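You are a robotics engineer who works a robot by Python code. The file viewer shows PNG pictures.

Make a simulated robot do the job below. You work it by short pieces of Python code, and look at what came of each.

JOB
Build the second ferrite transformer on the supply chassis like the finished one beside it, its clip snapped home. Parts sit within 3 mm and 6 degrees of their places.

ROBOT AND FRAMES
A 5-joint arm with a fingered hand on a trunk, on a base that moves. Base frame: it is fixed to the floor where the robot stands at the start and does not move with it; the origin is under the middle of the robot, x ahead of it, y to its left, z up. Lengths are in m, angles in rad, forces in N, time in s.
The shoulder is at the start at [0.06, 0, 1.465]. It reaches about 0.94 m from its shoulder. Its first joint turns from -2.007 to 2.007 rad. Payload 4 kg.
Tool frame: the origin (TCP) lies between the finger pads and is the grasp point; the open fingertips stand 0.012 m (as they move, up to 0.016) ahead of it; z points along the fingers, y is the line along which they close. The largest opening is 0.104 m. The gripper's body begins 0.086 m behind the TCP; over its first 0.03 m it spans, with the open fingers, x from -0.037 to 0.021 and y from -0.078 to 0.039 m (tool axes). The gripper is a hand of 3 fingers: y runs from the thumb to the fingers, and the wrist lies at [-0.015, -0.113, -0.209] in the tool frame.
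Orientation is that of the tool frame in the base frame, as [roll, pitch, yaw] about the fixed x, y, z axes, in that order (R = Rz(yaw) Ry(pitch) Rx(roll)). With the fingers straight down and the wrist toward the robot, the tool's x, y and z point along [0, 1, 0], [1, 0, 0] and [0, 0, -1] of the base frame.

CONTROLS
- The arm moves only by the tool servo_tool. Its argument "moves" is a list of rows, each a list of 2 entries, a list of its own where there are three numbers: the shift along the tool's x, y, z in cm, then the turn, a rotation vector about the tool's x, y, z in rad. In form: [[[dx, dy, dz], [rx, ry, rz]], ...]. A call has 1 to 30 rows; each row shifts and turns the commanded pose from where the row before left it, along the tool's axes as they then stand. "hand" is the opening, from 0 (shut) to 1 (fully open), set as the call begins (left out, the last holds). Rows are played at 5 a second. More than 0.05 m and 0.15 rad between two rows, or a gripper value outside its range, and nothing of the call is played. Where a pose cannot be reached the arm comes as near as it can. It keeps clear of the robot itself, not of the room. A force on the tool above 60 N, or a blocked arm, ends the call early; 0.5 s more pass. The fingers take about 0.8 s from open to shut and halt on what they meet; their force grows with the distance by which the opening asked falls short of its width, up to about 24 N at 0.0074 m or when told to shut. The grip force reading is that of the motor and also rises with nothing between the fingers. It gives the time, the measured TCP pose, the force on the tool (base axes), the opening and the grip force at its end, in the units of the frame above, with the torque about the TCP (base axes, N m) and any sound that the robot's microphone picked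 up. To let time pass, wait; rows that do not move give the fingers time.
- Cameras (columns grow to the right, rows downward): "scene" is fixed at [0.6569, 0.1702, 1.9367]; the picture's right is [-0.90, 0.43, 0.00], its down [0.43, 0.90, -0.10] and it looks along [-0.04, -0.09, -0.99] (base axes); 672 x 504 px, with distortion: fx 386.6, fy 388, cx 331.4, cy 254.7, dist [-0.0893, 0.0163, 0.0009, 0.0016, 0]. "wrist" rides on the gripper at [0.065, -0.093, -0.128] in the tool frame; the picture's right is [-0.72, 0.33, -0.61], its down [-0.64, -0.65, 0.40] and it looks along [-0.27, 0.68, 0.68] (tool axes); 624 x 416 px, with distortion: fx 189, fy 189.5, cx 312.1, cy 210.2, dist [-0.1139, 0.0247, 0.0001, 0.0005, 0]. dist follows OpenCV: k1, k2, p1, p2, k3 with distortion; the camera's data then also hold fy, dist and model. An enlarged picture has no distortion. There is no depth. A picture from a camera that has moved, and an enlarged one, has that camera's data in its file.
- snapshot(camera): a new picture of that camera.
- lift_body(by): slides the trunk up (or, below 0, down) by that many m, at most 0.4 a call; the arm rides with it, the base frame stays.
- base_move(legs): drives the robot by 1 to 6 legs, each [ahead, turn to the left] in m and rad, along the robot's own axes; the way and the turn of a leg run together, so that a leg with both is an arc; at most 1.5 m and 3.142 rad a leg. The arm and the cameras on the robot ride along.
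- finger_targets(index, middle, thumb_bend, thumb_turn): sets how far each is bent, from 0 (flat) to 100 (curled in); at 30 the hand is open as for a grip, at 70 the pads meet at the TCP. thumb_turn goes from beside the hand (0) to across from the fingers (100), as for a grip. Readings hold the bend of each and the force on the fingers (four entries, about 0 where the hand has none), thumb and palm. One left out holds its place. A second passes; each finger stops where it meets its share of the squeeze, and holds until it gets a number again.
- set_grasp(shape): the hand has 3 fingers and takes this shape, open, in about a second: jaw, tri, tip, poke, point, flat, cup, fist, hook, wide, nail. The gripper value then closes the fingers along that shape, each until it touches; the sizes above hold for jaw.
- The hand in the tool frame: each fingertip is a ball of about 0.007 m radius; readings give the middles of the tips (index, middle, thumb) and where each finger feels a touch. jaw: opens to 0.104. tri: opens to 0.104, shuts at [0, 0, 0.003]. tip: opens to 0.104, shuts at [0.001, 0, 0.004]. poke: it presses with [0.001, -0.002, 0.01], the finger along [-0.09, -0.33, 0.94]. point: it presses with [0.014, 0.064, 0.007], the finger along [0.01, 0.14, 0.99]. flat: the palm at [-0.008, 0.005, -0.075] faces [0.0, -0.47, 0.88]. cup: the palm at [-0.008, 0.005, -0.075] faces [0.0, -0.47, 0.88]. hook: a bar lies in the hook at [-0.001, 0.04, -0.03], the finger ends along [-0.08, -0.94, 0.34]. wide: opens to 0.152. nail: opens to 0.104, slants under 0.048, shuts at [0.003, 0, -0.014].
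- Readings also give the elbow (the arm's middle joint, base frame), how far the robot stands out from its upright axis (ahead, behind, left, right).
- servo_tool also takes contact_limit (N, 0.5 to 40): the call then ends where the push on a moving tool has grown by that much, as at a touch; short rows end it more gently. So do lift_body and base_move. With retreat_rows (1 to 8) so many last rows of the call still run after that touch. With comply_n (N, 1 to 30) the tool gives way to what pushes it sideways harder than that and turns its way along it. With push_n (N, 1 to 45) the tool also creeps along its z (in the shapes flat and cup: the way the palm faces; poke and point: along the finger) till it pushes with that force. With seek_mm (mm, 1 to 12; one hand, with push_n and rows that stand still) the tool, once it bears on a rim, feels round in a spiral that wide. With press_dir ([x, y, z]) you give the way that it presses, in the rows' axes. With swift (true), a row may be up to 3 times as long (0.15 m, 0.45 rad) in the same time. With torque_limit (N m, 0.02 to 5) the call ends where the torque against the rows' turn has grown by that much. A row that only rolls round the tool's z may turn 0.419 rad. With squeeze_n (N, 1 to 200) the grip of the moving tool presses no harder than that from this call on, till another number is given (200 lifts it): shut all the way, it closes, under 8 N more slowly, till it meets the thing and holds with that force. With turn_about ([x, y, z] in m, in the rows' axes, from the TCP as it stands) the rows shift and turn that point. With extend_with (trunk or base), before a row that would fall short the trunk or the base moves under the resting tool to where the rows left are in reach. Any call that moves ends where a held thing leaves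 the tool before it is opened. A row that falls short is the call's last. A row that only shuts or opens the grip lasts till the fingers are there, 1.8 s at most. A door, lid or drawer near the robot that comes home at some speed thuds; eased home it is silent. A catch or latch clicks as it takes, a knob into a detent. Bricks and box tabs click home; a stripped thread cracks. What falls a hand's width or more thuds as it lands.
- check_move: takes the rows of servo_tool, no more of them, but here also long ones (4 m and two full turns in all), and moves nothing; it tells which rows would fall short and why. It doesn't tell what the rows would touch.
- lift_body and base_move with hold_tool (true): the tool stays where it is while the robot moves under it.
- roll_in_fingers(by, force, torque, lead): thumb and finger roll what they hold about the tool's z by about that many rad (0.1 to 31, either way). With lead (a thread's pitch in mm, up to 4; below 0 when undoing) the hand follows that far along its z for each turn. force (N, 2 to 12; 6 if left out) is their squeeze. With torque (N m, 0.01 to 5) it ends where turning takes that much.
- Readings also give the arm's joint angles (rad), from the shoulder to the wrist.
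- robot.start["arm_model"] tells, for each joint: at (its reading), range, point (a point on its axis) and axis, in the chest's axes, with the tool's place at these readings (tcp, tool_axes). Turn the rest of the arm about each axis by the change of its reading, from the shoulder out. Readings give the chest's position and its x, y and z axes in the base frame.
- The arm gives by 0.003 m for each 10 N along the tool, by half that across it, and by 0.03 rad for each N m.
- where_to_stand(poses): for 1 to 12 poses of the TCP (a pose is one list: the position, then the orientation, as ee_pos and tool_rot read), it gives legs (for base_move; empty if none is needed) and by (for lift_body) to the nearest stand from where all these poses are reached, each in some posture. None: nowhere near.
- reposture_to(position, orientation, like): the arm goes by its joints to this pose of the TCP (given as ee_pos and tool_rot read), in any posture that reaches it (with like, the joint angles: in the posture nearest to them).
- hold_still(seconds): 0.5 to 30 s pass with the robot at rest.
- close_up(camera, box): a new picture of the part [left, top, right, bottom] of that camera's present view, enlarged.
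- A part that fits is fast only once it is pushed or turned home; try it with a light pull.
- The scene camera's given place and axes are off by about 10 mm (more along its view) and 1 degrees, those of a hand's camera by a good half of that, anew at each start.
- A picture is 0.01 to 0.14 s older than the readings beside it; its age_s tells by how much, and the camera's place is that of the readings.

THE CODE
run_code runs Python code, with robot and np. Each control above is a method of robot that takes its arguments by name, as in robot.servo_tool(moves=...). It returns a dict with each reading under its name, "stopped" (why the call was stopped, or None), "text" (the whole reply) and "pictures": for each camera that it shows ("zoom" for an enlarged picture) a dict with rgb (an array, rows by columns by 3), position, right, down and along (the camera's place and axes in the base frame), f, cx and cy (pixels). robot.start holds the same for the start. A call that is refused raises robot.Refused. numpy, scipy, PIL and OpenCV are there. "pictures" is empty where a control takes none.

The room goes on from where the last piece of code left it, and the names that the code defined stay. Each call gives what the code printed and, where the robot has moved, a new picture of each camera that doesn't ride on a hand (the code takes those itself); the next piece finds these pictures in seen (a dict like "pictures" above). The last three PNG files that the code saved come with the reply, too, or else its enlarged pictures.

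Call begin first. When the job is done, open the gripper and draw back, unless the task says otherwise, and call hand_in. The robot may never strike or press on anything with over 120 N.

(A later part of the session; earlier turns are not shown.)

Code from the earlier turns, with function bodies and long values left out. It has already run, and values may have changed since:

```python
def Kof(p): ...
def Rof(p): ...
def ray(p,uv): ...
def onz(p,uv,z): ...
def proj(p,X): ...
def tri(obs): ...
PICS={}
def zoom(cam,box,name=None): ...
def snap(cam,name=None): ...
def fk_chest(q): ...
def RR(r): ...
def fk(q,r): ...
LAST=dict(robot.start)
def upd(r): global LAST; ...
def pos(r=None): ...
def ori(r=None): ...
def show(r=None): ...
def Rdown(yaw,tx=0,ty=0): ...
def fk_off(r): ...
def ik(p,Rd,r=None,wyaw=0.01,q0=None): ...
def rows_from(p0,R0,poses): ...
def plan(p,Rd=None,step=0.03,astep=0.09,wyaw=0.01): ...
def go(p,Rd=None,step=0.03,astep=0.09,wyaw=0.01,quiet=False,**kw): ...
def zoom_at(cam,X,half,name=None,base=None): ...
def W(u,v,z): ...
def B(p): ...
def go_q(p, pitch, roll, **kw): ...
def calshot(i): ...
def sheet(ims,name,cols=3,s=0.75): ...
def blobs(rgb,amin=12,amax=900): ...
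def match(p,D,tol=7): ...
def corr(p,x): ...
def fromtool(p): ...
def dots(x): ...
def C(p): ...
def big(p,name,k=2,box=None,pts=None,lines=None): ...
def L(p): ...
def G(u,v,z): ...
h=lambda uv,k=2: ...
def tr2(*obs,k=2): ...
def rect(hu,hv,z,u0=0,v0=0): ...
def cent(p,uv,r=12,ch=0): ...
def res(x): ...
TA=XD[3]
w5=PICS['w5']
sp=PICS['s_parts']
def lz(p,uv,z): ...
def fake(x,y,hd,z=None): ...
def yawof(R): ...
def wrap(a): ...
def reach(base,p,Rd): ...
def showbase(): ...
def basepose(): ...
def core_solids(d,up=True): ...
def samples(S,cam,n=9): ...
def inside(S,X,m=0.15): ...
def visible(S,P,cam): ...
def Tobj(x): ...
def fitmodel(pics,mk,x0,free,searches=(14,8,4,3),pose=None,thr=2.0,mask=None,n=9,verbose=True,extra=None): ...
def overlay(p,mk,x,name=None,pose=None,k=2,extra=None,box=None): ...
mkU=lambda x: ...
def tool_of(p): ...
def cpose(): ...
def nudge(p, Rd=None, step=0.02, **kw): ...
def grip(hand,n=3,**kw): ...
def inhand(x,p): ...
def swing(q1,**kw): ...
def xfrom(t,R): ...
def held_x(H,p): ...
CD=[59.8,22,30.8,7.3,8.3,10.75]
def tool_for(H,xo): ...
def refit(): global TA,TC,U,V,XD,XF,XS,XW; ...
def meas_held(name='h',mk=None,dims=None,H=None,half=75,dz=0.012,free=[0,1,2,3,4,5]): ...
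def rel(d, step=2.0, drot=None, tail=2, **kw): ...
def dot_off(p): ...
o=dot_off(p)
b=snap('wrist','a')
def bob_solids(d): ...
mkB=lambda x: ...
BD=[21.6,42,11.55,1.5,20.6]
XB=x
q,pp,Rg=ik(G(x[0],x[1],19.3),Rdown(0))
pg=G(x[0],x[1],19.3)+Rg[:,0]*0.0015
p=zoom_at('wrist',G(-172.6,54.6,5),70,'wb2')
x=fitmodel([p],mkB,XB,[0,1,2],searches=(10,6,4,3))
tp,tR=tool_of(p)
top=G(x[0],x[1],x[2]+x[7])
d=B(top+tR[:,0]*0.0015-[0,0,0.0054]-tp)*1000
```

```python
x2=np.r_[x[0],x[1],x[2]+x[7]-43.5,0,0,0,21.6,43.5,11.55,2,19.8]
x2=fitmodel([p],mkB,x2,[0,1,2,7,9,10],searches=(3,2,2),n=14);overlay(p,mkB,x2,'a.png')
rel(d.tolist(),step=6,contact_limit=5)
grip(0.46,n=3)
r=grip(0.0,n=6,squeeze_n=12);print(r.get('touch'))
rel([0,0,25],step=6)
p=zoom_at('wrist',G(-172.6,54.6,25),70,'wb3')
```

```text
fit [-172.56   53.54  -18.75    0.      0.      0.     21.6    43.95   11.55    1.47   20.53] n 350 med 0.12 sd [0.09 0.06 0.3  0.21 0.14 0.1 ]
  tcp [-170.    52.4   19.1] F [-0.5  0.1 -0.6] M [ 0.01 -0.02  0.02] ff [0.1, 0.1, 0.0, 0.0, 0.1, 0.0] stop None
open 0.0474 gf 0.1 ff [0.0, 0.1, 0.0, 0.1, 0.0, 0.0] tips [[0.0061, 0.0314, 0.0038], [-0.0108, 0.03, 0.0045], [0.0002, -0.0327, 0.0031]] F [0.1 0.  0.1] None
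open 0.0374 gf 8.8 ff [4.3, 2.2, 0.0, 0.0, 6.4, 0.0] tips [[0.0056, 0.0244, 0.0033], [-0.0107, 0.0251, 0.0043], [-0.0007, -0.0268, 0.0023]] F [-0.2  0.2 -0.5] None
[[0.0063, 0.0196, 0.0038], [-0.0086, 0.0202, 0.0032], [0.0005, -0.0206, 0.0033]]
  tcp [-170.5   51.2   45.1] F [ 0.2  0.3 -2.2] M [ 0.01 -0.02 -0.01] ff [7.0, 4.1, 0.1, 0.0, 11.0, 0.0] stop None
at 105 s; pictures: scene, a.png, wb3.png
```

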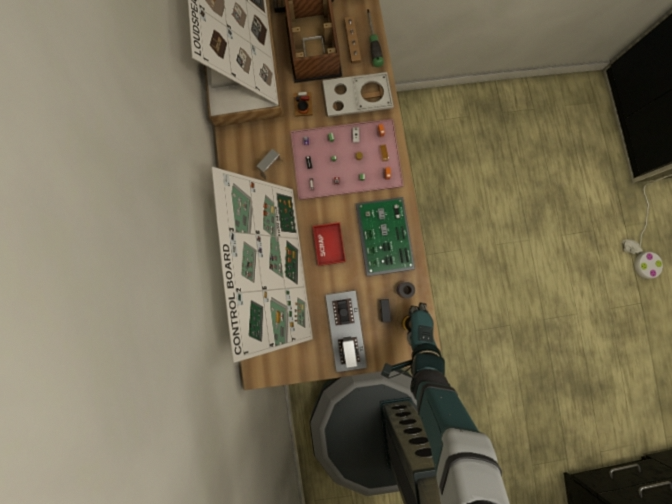

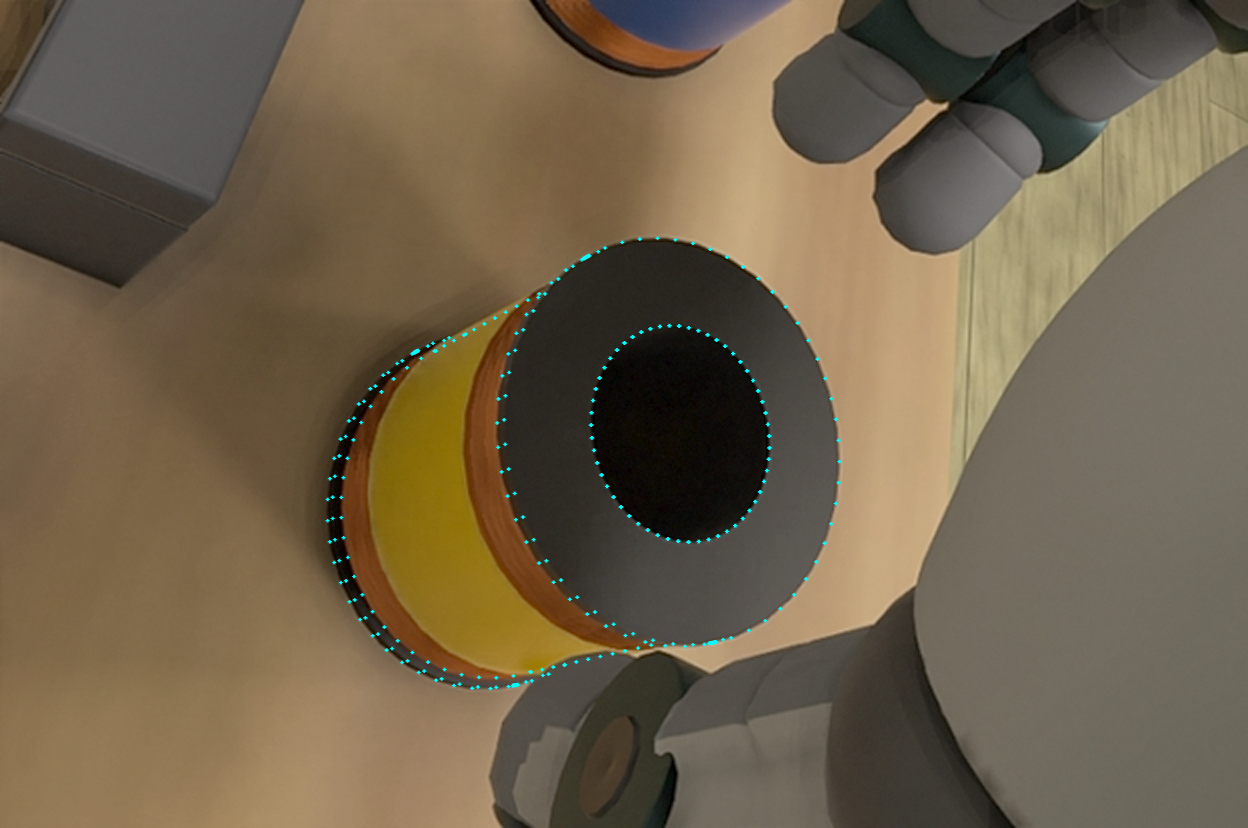

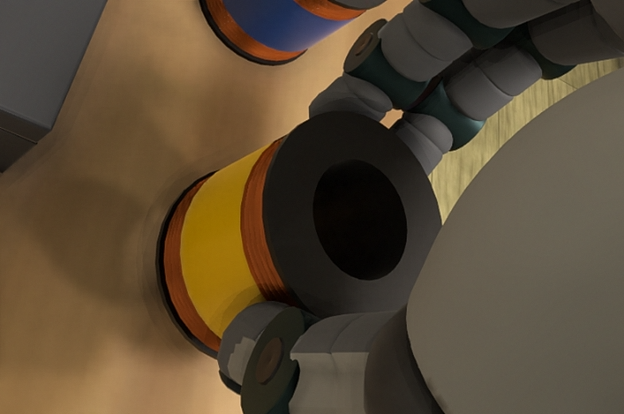

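```python
BD=[21.6,44,11.55,1.5,20.5]
tp,tR=tool_of(p)
x=fitmodel([p],mkB,np.r_[L(tp)[:2]+[-1.5,0.5],L(tp)[2]-38.3,0,0,0,BD],[0,1,2,4,5],searches=(10,6,4,3,2),n=14);overlay(p,mkB,x,'a.png')
HB=inhand(x,p);print(HB[0]*1000,HB[1])
rel([0,0,65],step=12)
go(G(1.5,0,110),Rdown(0),step=0.02)
def meas_b(dz=0.015,half=80):
    global HB
    b=snap('wrist');x=np.r_[held_x(HB,b),BD]
    p=zoom_at('wrist',G(*x[:3])+[0,0,dz],half,base=b)
    x=fitmodel([p],mkB,x,[0,1,2,4,5],searches=(6,4,3,2),n=14);HB=inhand(x,p);print('in hand',HB[0]*1000,HB[1][:,2]);return x,p
rel([0,0,-25],step=6)
x,p=meas_b(dz=0.0);o=dot_off(p);print('rel',x[:3]-o);overlay(p,mkB,x,'b.png');
```

```text
fit [-172.06   55.22    6.17    0.     -0.02   -0.19   21.6    44.     11.55    1.5    20.5 ] n 285 med 0.13 sd [0.08 0.08 0.12 0.08 0.08]
[-1.7478 -0.0654 38.5534] [[ 0.9471 -0.321  -0.0042]
 [-0.321  -0.9471 -0.0002]
 [-0.0039  0.0015 -1.    ]]
  tcp [-171.1   51.7  109.6] F [ 0.1  0.2 -1.8] M [ 0.    0.02 -0.03] ff [7.1, 4.0, 0.1, 0.1, 11.0, 0.0] stop None
t 109.6 pos [0.6639 0.2211 0.9774] yaw_y -107.76 zax [ 0.0017 -0.0012 -1.    ] F [-0.3, 1.0, -2.8] M [-0.02, -0.01, 0.0] open 0.0346 gf 11.9 stop None
   err mm [ 0.2563 -1.5841  1.4463] deg [-0.0684 -0.0988 -0.3154]
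  tcp [ 2.2  0.1 85.9] F [-0.4 -0.1 -1.3] M [ 0.   -0.01  0.  ] ff [7.5, 4.1, 0.0, 0.0, 11.5, 0.1] stop None
fit [ 0.66  0.41 47.55 18.66  0.14  0.64 21.6  44.   11.55  1.5  20.5 ] n 283 med 0.27 sd [0.11 0.16 0.19 0.12 0.13]
in hand [-2.1399  0.0666 39.0328] [ 0.0124  0.0008 -0.9999]
   dots 8 [0.97 0.32 0.  ] [0.11 0.11 0.  ]
rel [-0.3137  0.0933 47.5497]
at 111 s; pictures: scene, a.png, b.png
```

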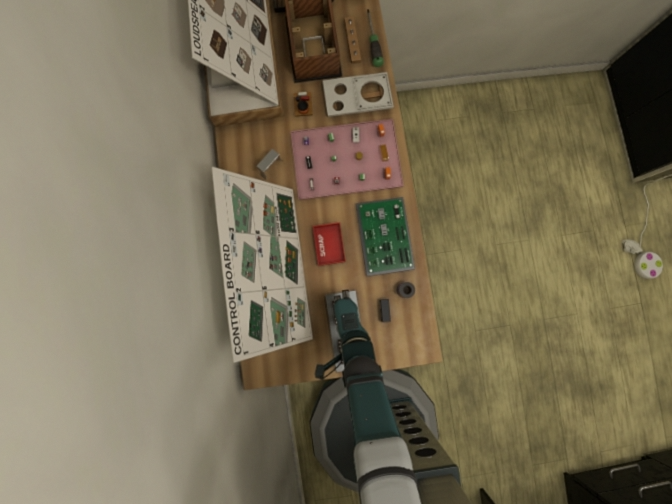

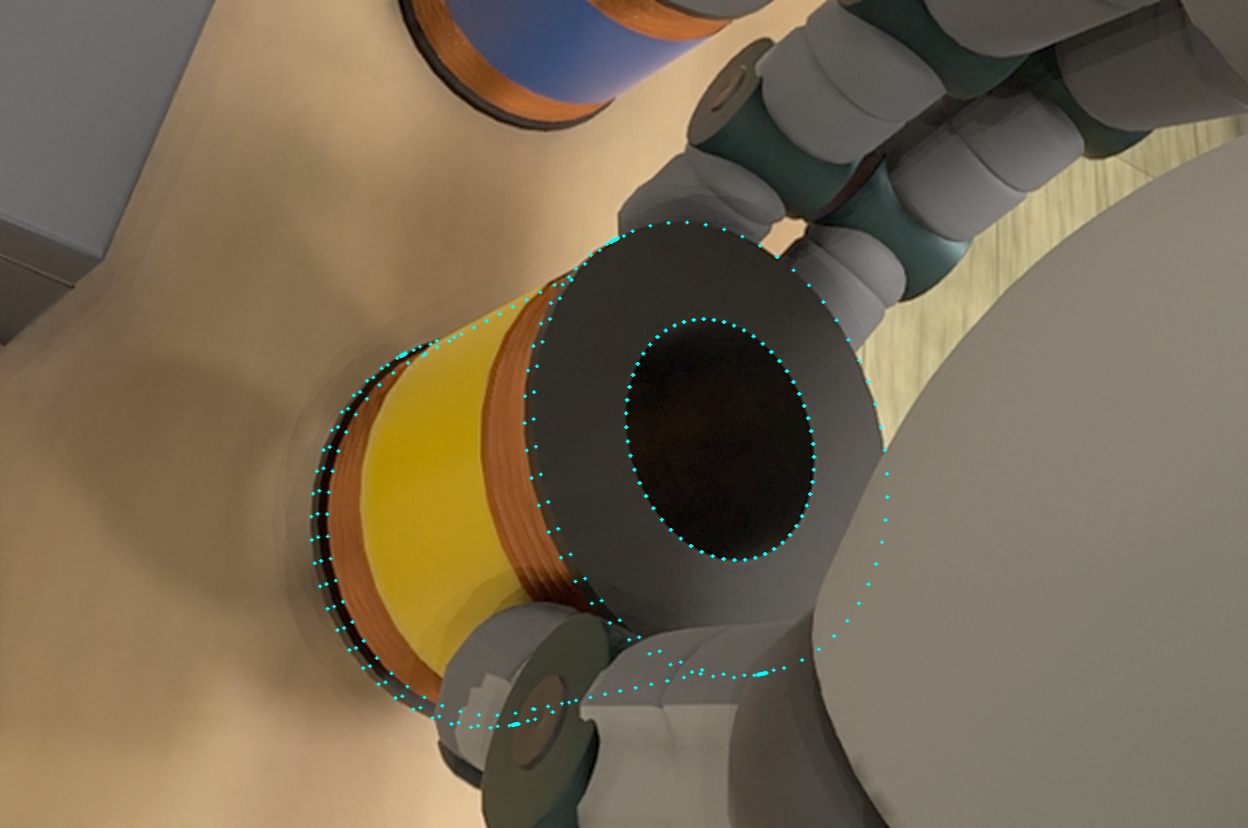

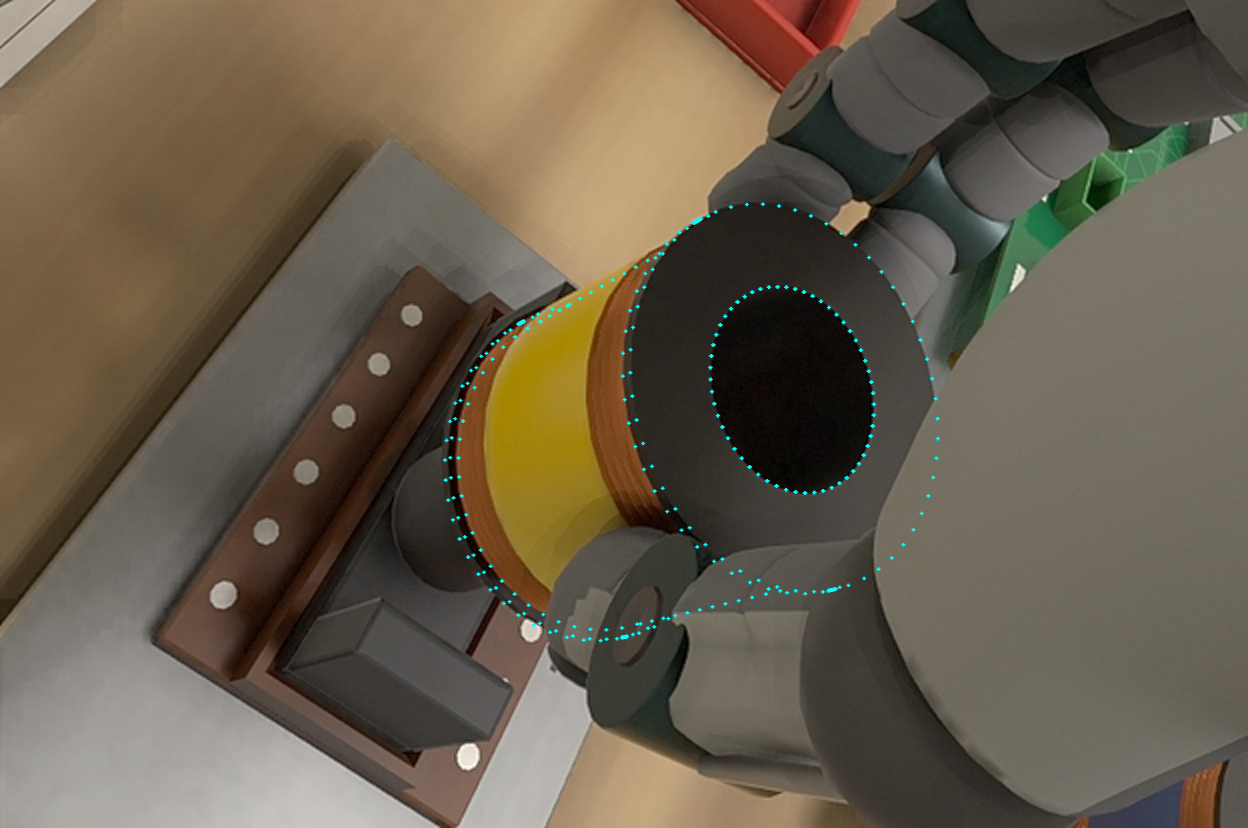

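```python
rel([0.2,0,-14],step=3,contact_limit=4)
x,p=meas_b(dz=0.005);o=dot_off(p);e=x[:3]-o;print('rel',e)
if np.hypot(e[0],e[1])>0.5:
    rel([-e[0]*0.8,-e[1]*0.8,0]);x,p=meas_b(dz=0.005);o=dot_off(p);e=x[:3]-o;print('rel',e)
for i in range(4):
    r=rel([0,0,-2],step=0.7,tail=2)
    if (r.get('mean force') or r['force'])[2]>2: break
x,p=meas_b(dz=0.005);o=dot_off(p);e=x[:3]-o;print('rel',e);big(p,'a.png');
```

```text
tcp [ 1.5 -1.7 71.5] F [-0.3 -0.1 -1.9] M [ 0.01 -0.01 -0.01] ff [7.5, 4.1, 0.0, 0.0, 11.5, 0.0] stop None
fit [ 0.37  0.31 32.17 18.69  0.02  0.47 21.6  44.   11.55  1.5  20.5 ] n 286 med 0.26 sd [0.1  0.13 0.18 0.11 0.12]
in hand [-2.0277  0.0944 38.9585] [ 0.011  -0.0003 -0.9999]
   dots 7 [0.7  0.51 0.  ] [0.03 0.04 0.  ]
rel [-0.3228 -0.1988 32.1657]
  tcp [ 2.2 -0.5 70. ] F [ 0.2  0.1 -1.6] M [-0.03  0.01  0.01] ff [7.6, 4.2, 0.0, 0.1, 11.4, 0.1] stop None
  tcp [ 1.6 -0.9 65.7] F [ 0.3 -0.5 -1.7] M [-0.02  0.03 -0.04] ff [7.8, 4.1, 0.0, 0.1, 11.4, 0.1] stop None
  tcp [ 1.5 -2.3 65.2] F [-0.1 -0.3 -2.2] M [0.02 0.01 0.01] ff [7.7, 4.2, 0.0, 0.0, 11.4, 0.1] stop None
  tcp [ 0.6 -0.7 63.9] F [ 0.1 -0.  -1.9] M [ 0.02 -0.04  0.  ] ff [7.6, 4.1, 0.1, 0.0, 11.4, 0.0] stop None
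fit [ 0.37 -1.98 24.86 18.68  0.17  0.03 21.6  44.   11.55  1.5  20.5 ] n 286 med 0.27 sd [0.11 0.16 0.19 0.12 0.12]
in hand [-1.8486  0.164  39.192 ] [ 0.0017  0.0061 -1.    ]
   dots 7 [ 1.52 -1.77  0.  ] [0.06 0.06 0.  ]
rel [-1.1528 -0.2074 24.8599]
at 118 s; pictures: scene, a.png
```

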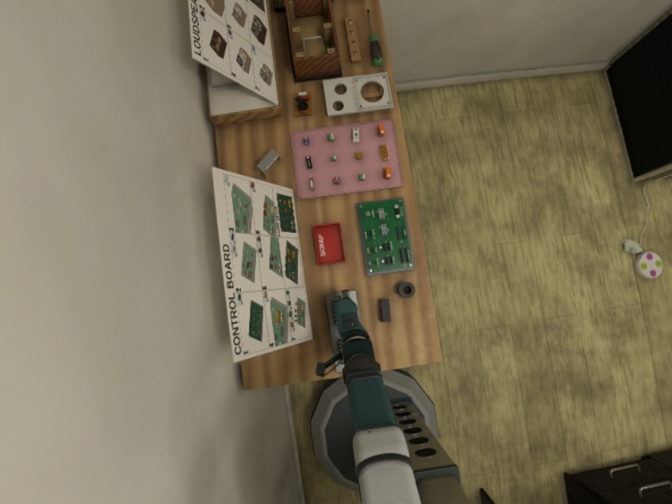

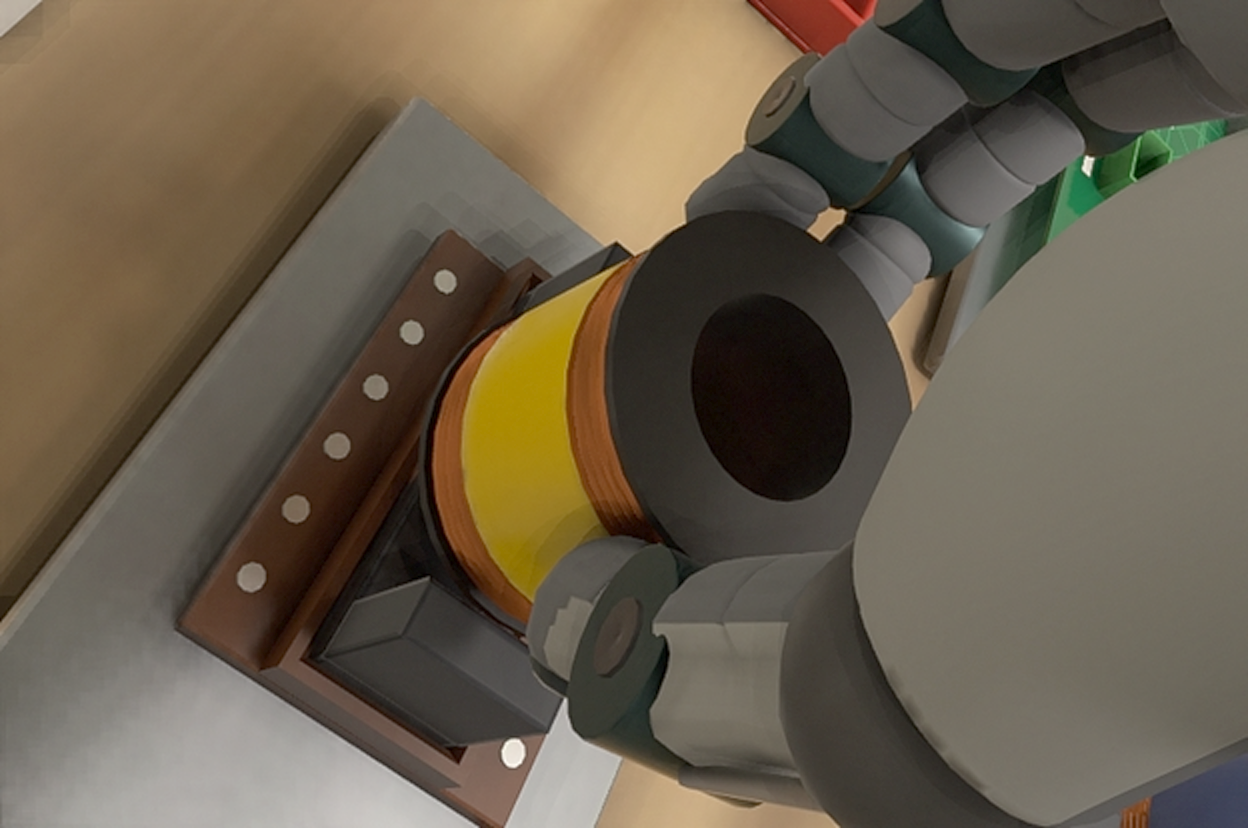

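```python
def fz(r): return (r.get('mean force') or r['force'])[2]
rel([0.4,0,-11],step=1.2)
for i in range(8):
    r=rel([0,0,-1.3],step=0.7,tail=3)
    if fz(r)>1.0: break
x,p=meas_b(dz=0.01);o=dot_off(p);e=x[:3]-o;print('rel',e);big(p,'a.png');
if e[2]<10.5:
    grip(0.56,n=5)
    rel([0,0,45],step=8)
    p=zoom_at('wrist',G(0,0,25),70,'wb4')
    x=fitmodel([p],mkB,np.r_[1,0,8.5,0,0,0,BD],[0,1,2,4,5],searches=(10,6,4,3,2),n=14);o=dot_off(p);print('rel',x[:3]-o)
```

```text
tcp [ 1.  -0.5 52.5] F [ 0.1  0.3 -1.9] M [0.01 0.03 0.  ] ff [7.4, 3.9, 0.0, 0.0, 11.0, 0.0] stop None
  tcp [ 1.   0.2 50.3] F [ 0.1 -0.1 -2.2] M [-0.01  0.02  0.01] ff [7.3, 4.8, 0.0, 0.0, 11.3, 0.0] stop None
  tcp [ 0.5 -1.3 50.3] F [ 0.1 -0.2 -1.5] M [ 0.01 -0.02  0.  ] ff [7.5, 4.1, 0.0, 0.0, 10.9, 0.1] stop None
  tcp [ 1.4 -1.5 48.5] F [-0.  -0.2 -1.5] M [0.   0.05 0.  ] ff [7.5, 4.2, 0.1, 0.0, 10.9, 0.0] stop None
  tcp [ 2.1 -0.1 47.8] F [ 0.1 -0.2 -1.7] M [ 0.02 -0.03 -0.01] ff [7.4, 4.2, 0.0, 0.0, 10.9, 0.0] stop None
  tcp [ 1.5 -0.9 46.8] F [ 0.2  0.1 -1.6] M [ 0.02 -0.04  0.  ] ff [7.3, 4.1, 0.0, 0.0, 10.9, 0.0] stop None
  tcp [ 2.6 -0.8 45.6] F [-0.2  0.1 -0.5] M [ 0.01 -0.02  0.02] ff [7.4, 4.0, 0.0, 0.0, 11.0, 0.0] stop None
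  tcp [ 2.6 -0.3 45.2] F [ 0.2 -0.3  2.7] M [-0.02 -0.05 -0.02] ff [7.8, 4.4, 0.1, 0.0, 11.5, 0.1] stop None
fit [ 0.29  0.81  6.21 18.59  0.64  0.7  21.6  44.   11.55  1.5  20.5 ] n 273 med 0.26 sd [0.12 0.22 0.22 0.15 0.14]
in hand [-2.3271 -0.3448 38.5153] [ 0.0178  0.0105 -0.9998]
   dots 6 [1.61 0.69 0.  ] [0.05 0.31 0.  ]
rel [-1.3252  0.1162  6.2063]
open 0.0585 gf 0.1 ff [0.1, 0.0, 0.1, 0.0, 0.1, 0.0] tips [[0.0065, 0.0368, 0.0037], [-0.0109, 0.0355, 0.0044], [0.0001, -0.0383, 0.0026]] F [-0.4  0.3  0. ] None
  tcp [ 1.4 -0.4 89.6] F [0.3 0.1 0.3] M [ 0.   -0.01 -0.01] ff [0.0, 0.1, 0.1, 0.0, 0.0, 0.0] stop None
fit [-0.82 -1.26  4.54  0.   -1.71  1.17 21.6  44.   11.55  1.5  20.5 ] n 304 med 0.48 sd [0.13 0.17 0.31 0.19 0.15]
   dots 5 [1.34 0.53 0.  ] [0.04 0.02 0.  ]
rel [-2.1595 -1.7923  4.5366]
at 132 s; pictures: scene, a.png, wb4.png
```

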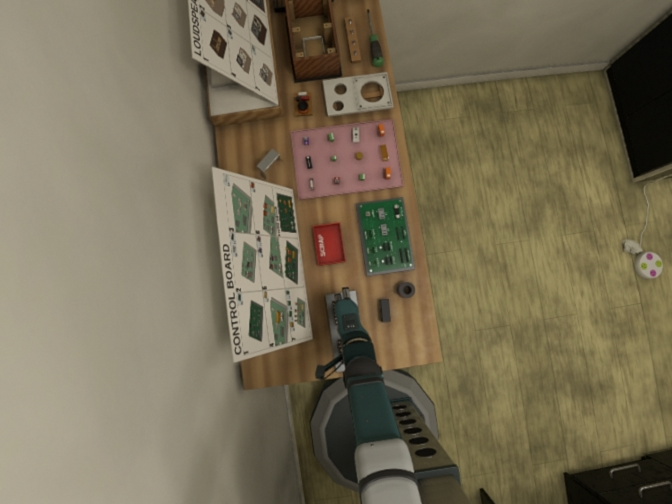

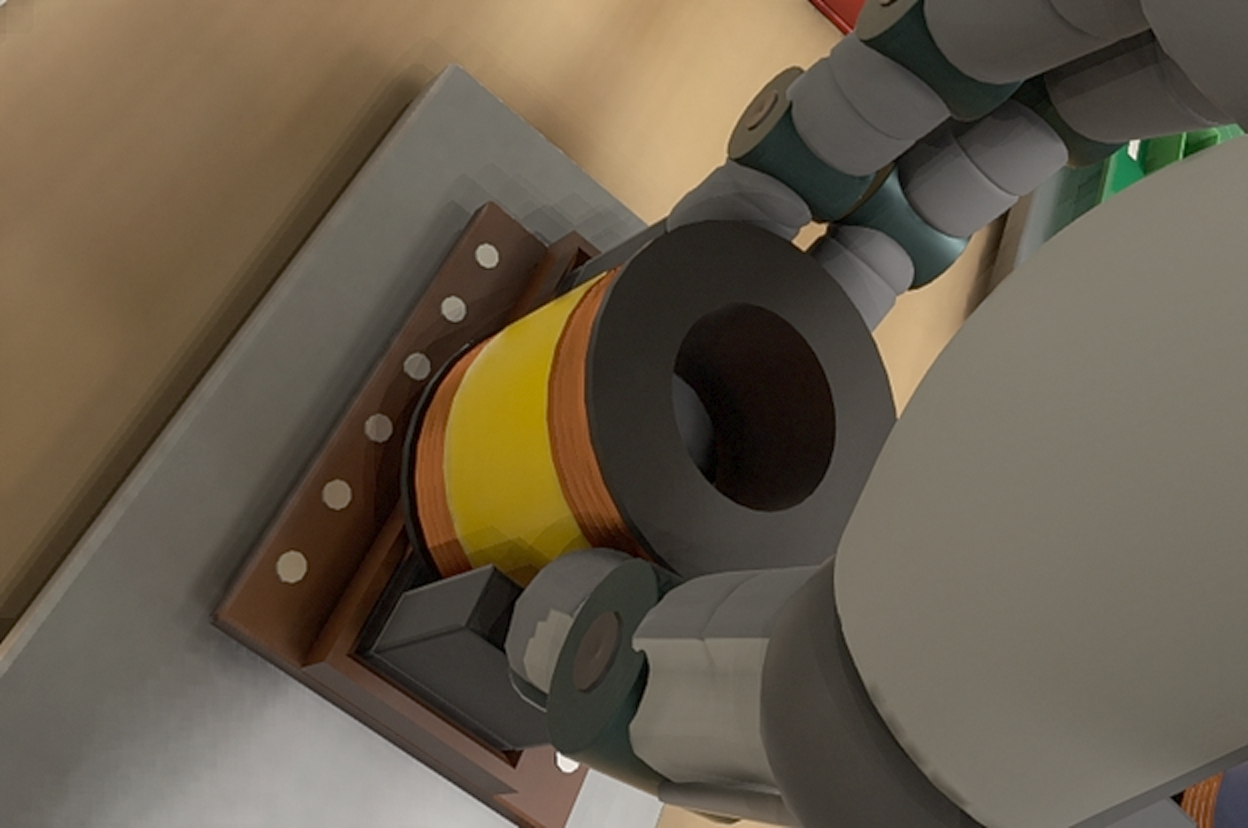

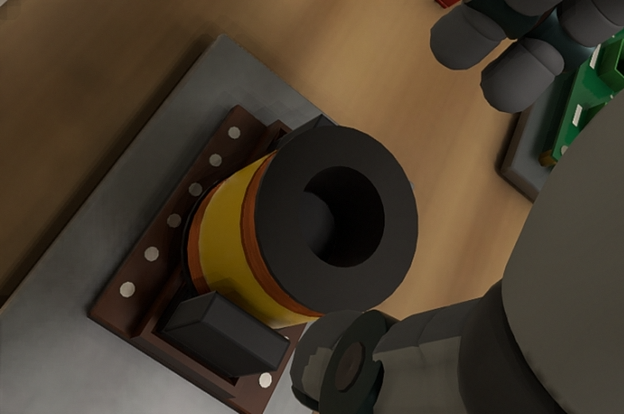

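```python
x=fitmodel([p],mkB,np.r_[1,0,8.3,0,0,0,21.3,43.5,11.4,1.5,20.3],[0,1,6,7,8],searches=(8,4,3,2),n=14);print('rel',x[:3]-o);overlay(p,mkB,x,'b.png')
rel([0,0,35],step=10)
mkD=lambda x:core_solids(x[6:12],False)
XC2=fitmodel([sp,w5],mkD,np.r_[-113,12,-17.5,-4.1,0,0,CD],[0,1,2,3],searches=(12,6,4,3))
Rg=Rdown(TA+np.radians(XC2[3]-90));pg=G(XC2[0],XC2[1],5.5)+Rg[:,0]*0.0023
def solve_drive(p,Rd):
    bp=basepose();want=np.degrees(wrap(yawof(Rd)-TA))
    f=lambda d:wrap(np.radians(reach(bp+[d*np.cos(bp[2]),d*np.sin(bp[2]),0,0],p,Rd)[0]-want))
    d=0
    for _ in range(3): a=f(d);d-=a/((f(d+0.01)-a)/0.01)
    return float(d)
d=solve_drive(pg,Rg);print('drive',d)
r=upd(robot.base_move(legs=[[d,0]]));showbase();print(reach(basepose(),pg,Rg))
nudge(pg+[0,0,0.105],Rg,hand=0.76)
nudge(pg+[0,0,0.035],Rg)
p=zoom_at('wrist',G(XC2[0],XC2[1],0),75,'wd1')
x=fitmodel([p],mkD,XC2,[0,1,2,3],searches=(12,6,4,3));overlay(p,mkD,x,'a.png');
```

```text
fit [ 0.03  0.09  8.3   0.    0.    0.   21.82 40.31 11.69  1.5  20.3 ] n 281 med 0.12 sd [0.08 0.1  0.05 0.21 0.03]
rel [-1.3099 -0.4383  8.3   ]
  tcp [  0.9  -0.5 124.4] F [ 0.1 -0.3 -0.2] M [-0.02 -0.02  0.  ] ff [0.0, 0.0, 0.1, 0.0, 0.1, 0.1] stop None
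fit [-112.68   12.21  -16.09   -4.01    0.      0.     59.8    22.     30.8     7.3     8.3    10.75] n 388 med 0.58 sd [0.13 0.05 0.36 0.2 ]
drive -0.07131256322908676
base uv [-148.6396  559.6588] hd -0.43 chest z 1.3051 [0.286, 0.286, 0.326, 0.627] None
(np.float64(-93.85678808433096), np.float64(4.9360672141649746e-08), array([ 1.6305,  1.1202,  0.    ,  1.8074,  0.    , -0.4319, -0.    ]))
  at [-109.32   14.93  111.08] err [1.06 2.89 0.58] rot err [ 0.2   0.04 -0.17] yaw -93.98 F [-0.2  0.  -1. ] stop None
  at [-110.36   12.43   40.89] err [0.03 0.38 0.39] rot err [-0.18  0.13  0.05] yaw -93.96 F [-0.9  0.   0.3] stop None
fit [-111.37   12.97  -17.92   -3.85    0.      0.     59.8    22.     30.8     7.3     8.3    10.75] n 198 med 0.48 sd [0.1  0.12 0.28 0.11]
at 137 s; pictures: scene, b.png, wd1.png, a.png
```

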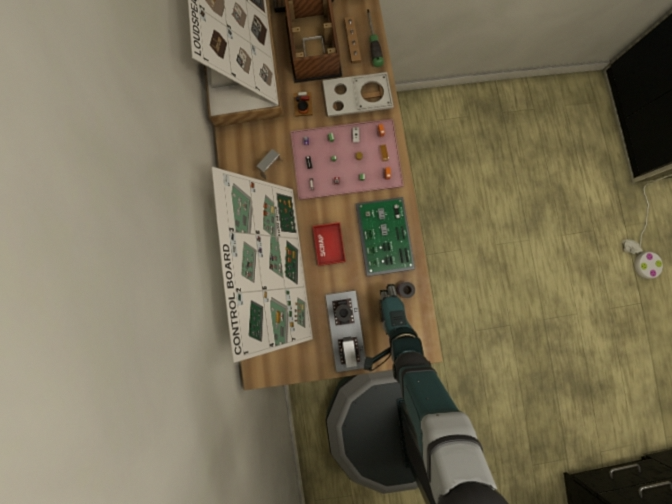

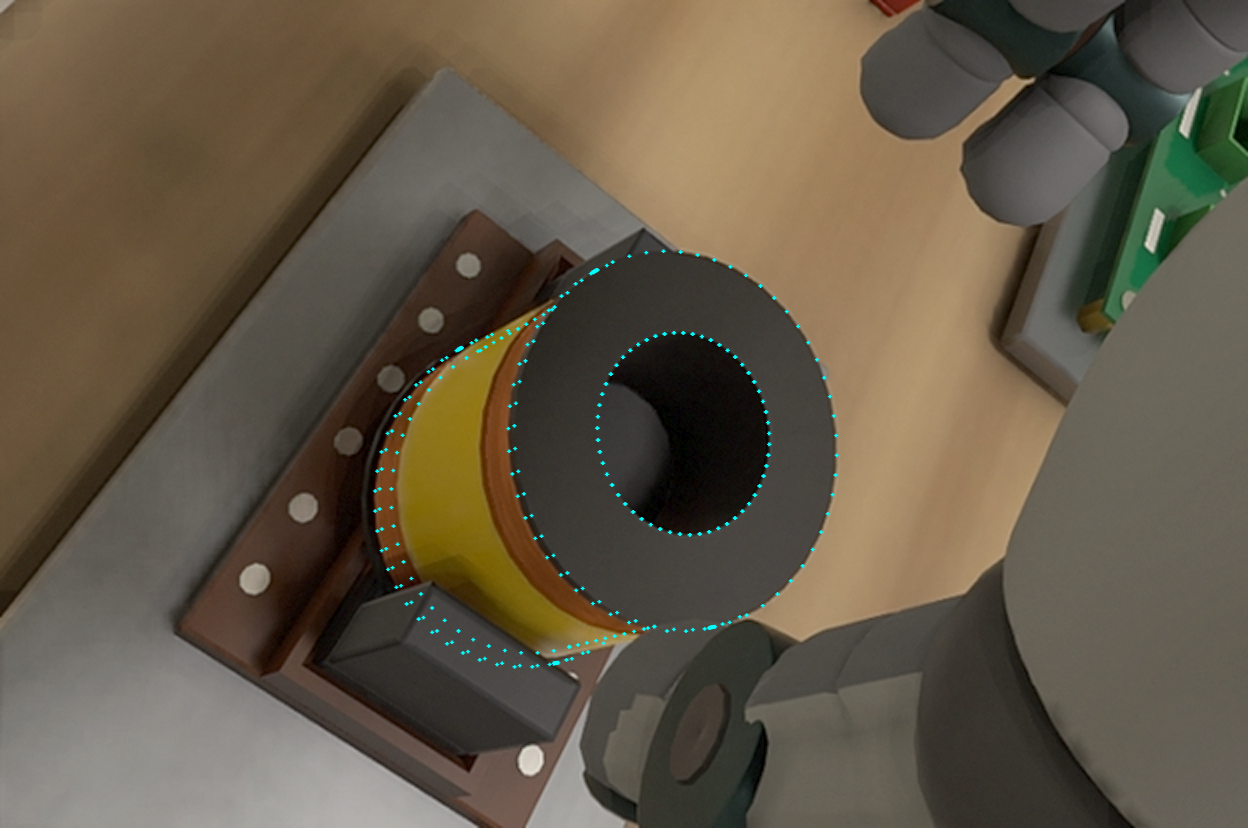

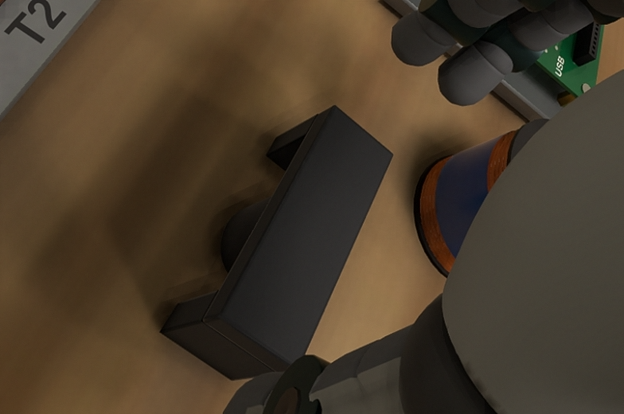

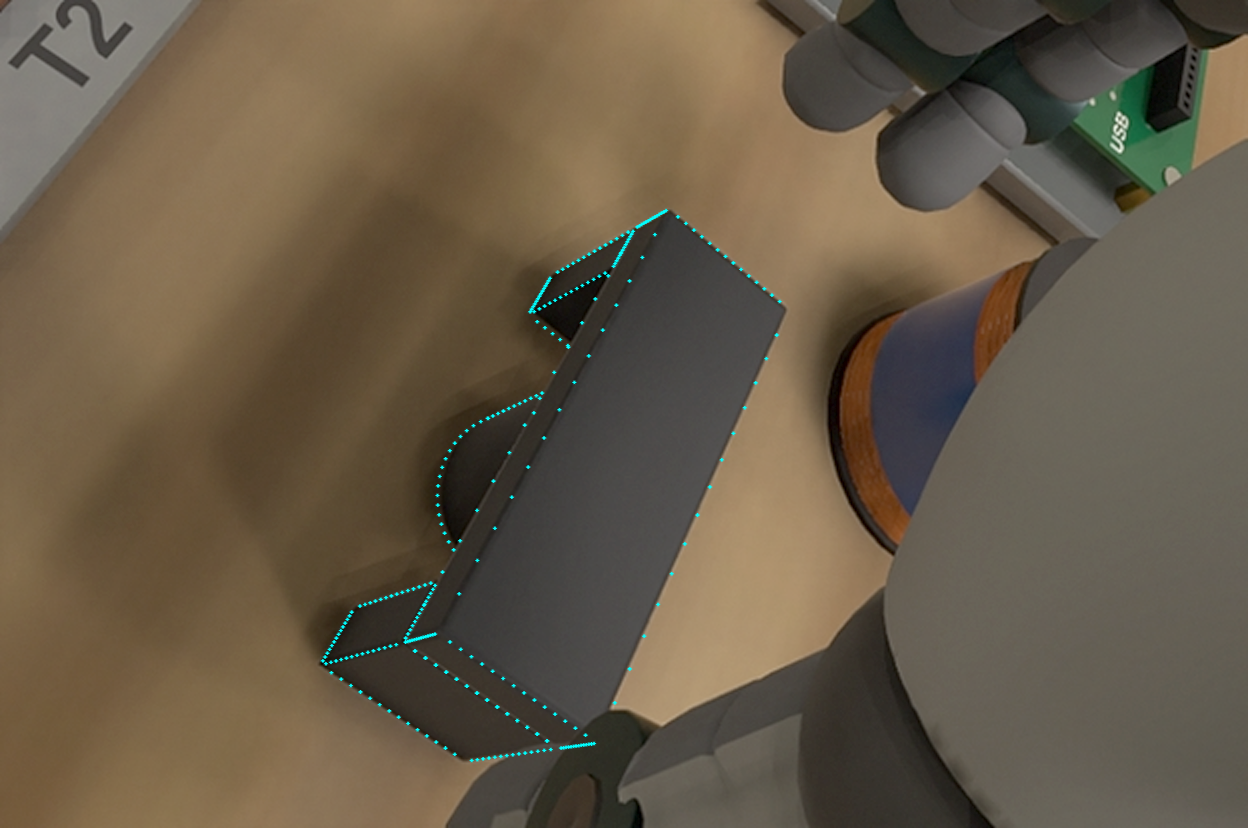

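```python
tp,tR=tool_of(p);d=B(G(x[0],x[1],x[2]+30.8-7)+tR[:,0]*0.0023-tp)*1000;print(d)
rel(d.tolist(),step=6,contact_limit=5)
p=zoom_at('wrist',G(XC2[0],XC2[1],0),75,'wd2');x=fitmodel([p],mkD,x,[0,1,2,3],searches=(12,6,4,3))
tp,tR=tool_of(p);d=B(G(x[0],x[1],x[2]+30.8-7)+tR[:,0]*0.0023-tp)*1000;print(d)
if np.linalg.norm(d[:2])>0.9: rel([d[0],d[1],0])
grip(0.63,n=3)
r=grip(0.0,n=8,squeeze_n=14);print(r.get('touch'))
rel([0,0,25],step=6)
p=zoom_at('wrist',G(XC2[0],XC2[1],25),75,'wd3');x[2]+=25
x=fitmodel([p],mkD,x,[0,1,2,3,4,5],searches=(12,8,4,3),n=14);overlay(p,mkD,x,'a.png')
HD=inhand(x,p);print(HD[0]*1000,HD[1])
```

```text
[  1.2826   0.3884 -35.013 ]
  tcp [-109.8    9.3    6.4] F [-0.3 -0.3  0.1] M [0. 0. 0.] ff [0.0, 0.0, 0.0, 0.0, 0.0, 0.1] stop None
fit [-111.17   11.24  -17.75   -3.73    0.      0.     59.8    22.     30.8     7.3     8.3    10.75] n 189 med 0.54 sd [0.12 0.13 0.27 0.11]
[-0.5479  0.209  -0.1727]
open 0.0659 gf 0.2 ff [0.0, 0.0, 0.0, 0.1, 0.0, 0.1] tips [[0.0053, 0.0397, 0.0036], [-0.0109, 0.0399, 0.0043], [-0.0003, -0.0399, 0.0029]] F [0.6 0.4 0.3] None
open 0.054 gf 14.2 ff [7.9, 5.3, 0.1, 0.0, 13.5, 0.0] tips [[0.0058, 0.0352, 0.0041], [-0.0108, 0.0348, 0.0046], [-0.0001, -0.0346, 0.0027]] F [ 0.3  0.9 -0.7] None
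[[0.0058, 0.0296, 0.0039], [-0.011, 0.0292, 0.0037], [-0.0006, -0.0296, 0.0032]]
  tcp [-109.5   10.    32. ] F [ 0.1  0.1 -1. ] M [-0.01 -0.01 -0.01] ff [8.2, 5.3, 0.0, 0.0, 13.4, 0.0] stop None
fit [-110.55    9.3     6.27   -3.51   -1.34   -1.12   59.8    22.     30.8     7.3     8.3    10.75] n 272 med 0.43 sd [0.17 0.22 0.29 0.1  0.18 0.2 ]
[-2.8788  1.4104 25.2605] [[ 0.9998 -0.0055 -0.0188]
 [-0.006  -0.9997 -0.0218]
 [-0.0187  0.0219 -0.9996]]
at 144 s; pictures: scene, wd2.png, wd3.png, a.png
```

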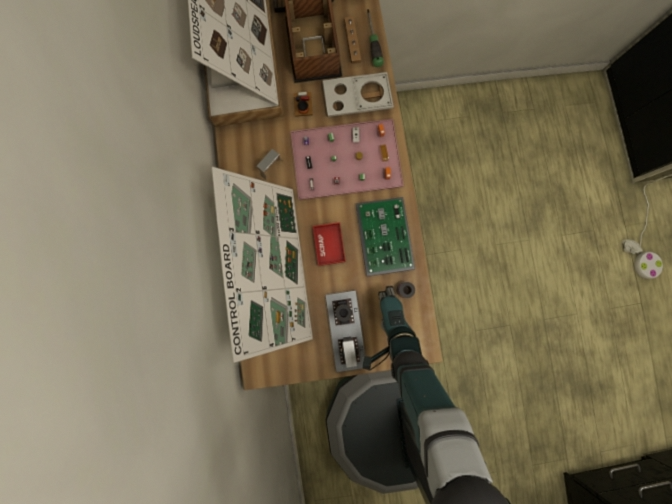

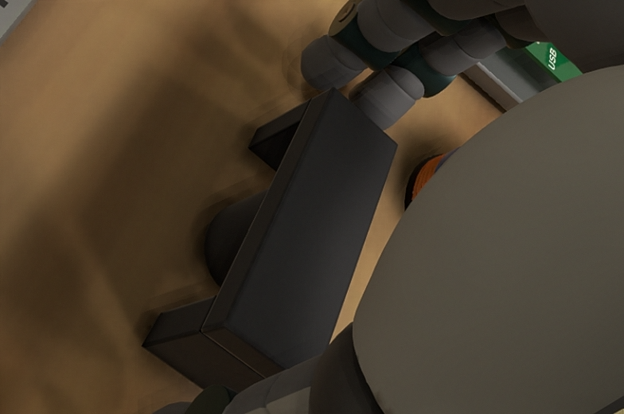

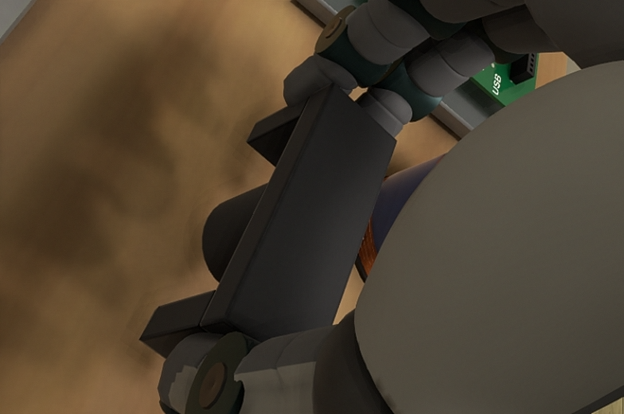

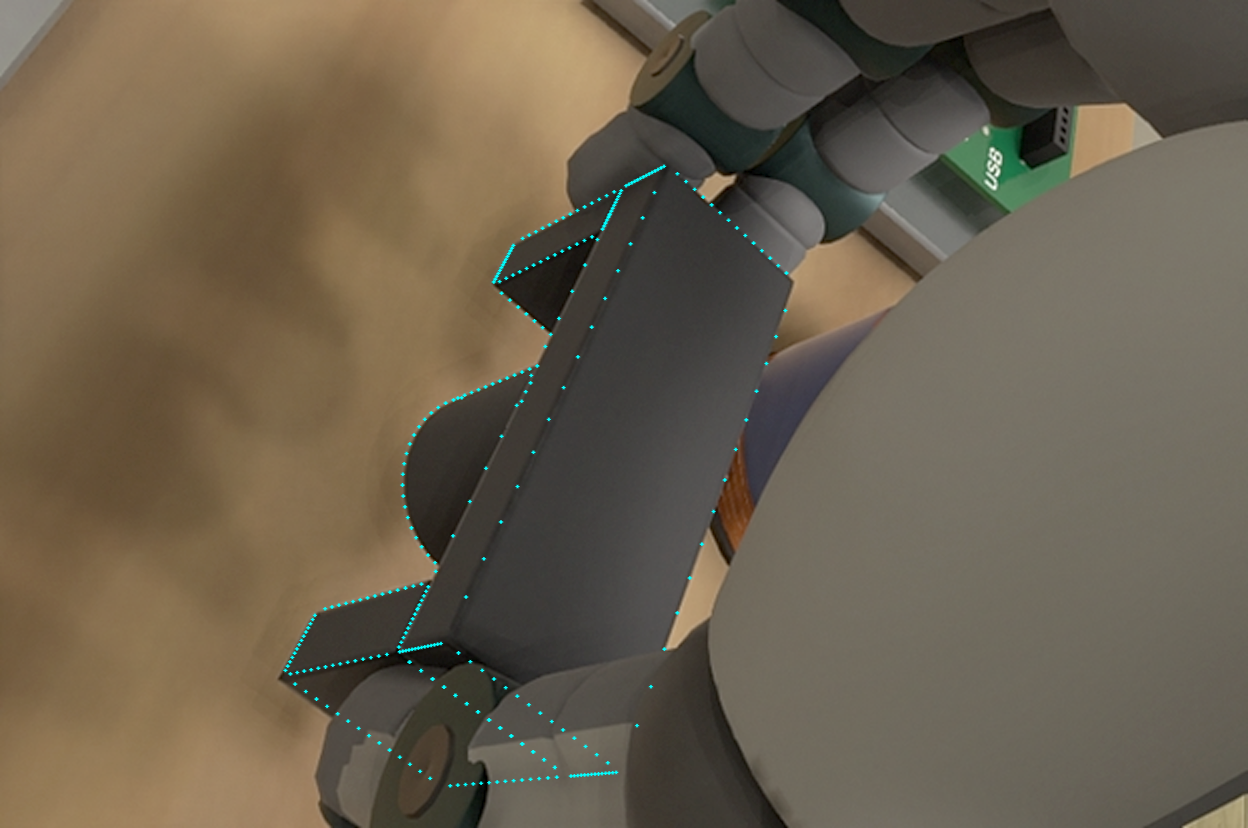

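```python
x0=x.copy();x0[4:6]=0
x0=fitmodel([p],mkD,x0,[0,1,2,3,7,8,9,10,11],searches=(6,4,3),n=14);overlay(p,mkD,x0,'a.png')
HD=inhand(x0,p);CD2=x0[6:].copy();print(HD[0]*1000,HD[1])
rel([0,0,90],step=12)
pt,Rt=tool_for(HD,[0,0,31,0.5,0,0]);d=solve_drive(pt,Rt);print('drive',d)
r=upd(robot.base_move(legs=[[d,0]]));showbase();print(reach(basepose(),pt,Rt),np.degrees(wrap(yawof(Rt)-TA)))
nudge(pt+[0,0,0.06],Rt)
rel([0,0,-22],step=6)
def meas_d(dz=0.0,half=80,free=[0,1,2,3]):
    global HD
    b=snap('wrist');x=np.r_[held_x(HD,b),CD2]
    p=zoom_at('wrist',G(*x[:3])+[0,0,dz],half,base=b)
    x=fitmodel([p],mkD,x,free,searches=(6,4,3),n=14);H=inhand(x,p);print('in hand',H[0]*1000);return x,p
x,p=meas_d(dz=-0.015);o=dot_off(p);print('rel',x[:3]-o);overlay(p,mkD,x,'b.png');
```

```text
fit [-109.64   10.97    8.94   -4.09    0.      0.     59.8    22.08   30.02    7.17    7.07   10.66] n 265 med 0.53 sd [0.22 0.24 0.58 0.09 0.16 0.37 0.12 0.27 0.11]
[-2.084  -0.3091 22.5921] [[ 1.      0.0043  0.0009]
 [ 0.0043 -1.      0.0015]
 [ 0.0009 -0.0015 -1.    ]]
  tcp [-109.2   10.7  121. ] F [ 0.5  0.3 -1.3] M [-0.01 -0.   -0.01] ff [8.1, 5.3, 0.0, 0.0, 13.3, 0.0] stop None
drive 0.06602832772619645
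base uv [-81.2625 558.3756] hd -0.44 chest z 1.3046 [0.286, 0.286, 0.326, 0.616] None
(np.float64(-89.22360355256723), np.float64(9.232193505358914e-09), array([ 1.5484,  0.9983,  0.    ,  1.8484,  0.    , -0.3526,  0.0014])) -89.25312651237981
  at [  1.75  -0.96 114.92] err [-0.32 -0.72  1.32] rot err [-0.02  0.14  0.01] yaw -89.18 F [ 0.3  0.2 -2. ] stop None
  tcp [ 2.6  0.1 92. ] F [ 0.2  0.  -1.5] M [0.02 0.01 0.01] ff [8.0, 5.3, 0.1, 0.1, 13.3, 0.1] stop None
fit [ 1.03  0.28 68.83  0.59  0.02  0.07 59.8  22.08 30.02  7.17  7.07 10.66] n 269 med 0.46 sd [0.1  0.13 0.22 0.09]
in hand [-2.1199 -0.1984 22.7487]
   dots 5 [1.77 0.87 0.  ] [0.08 0.08 0.  ]
rel [-0.7368 -0.5902 68.8268]
at 150 s; pictures: scene, a.png, b.png
```

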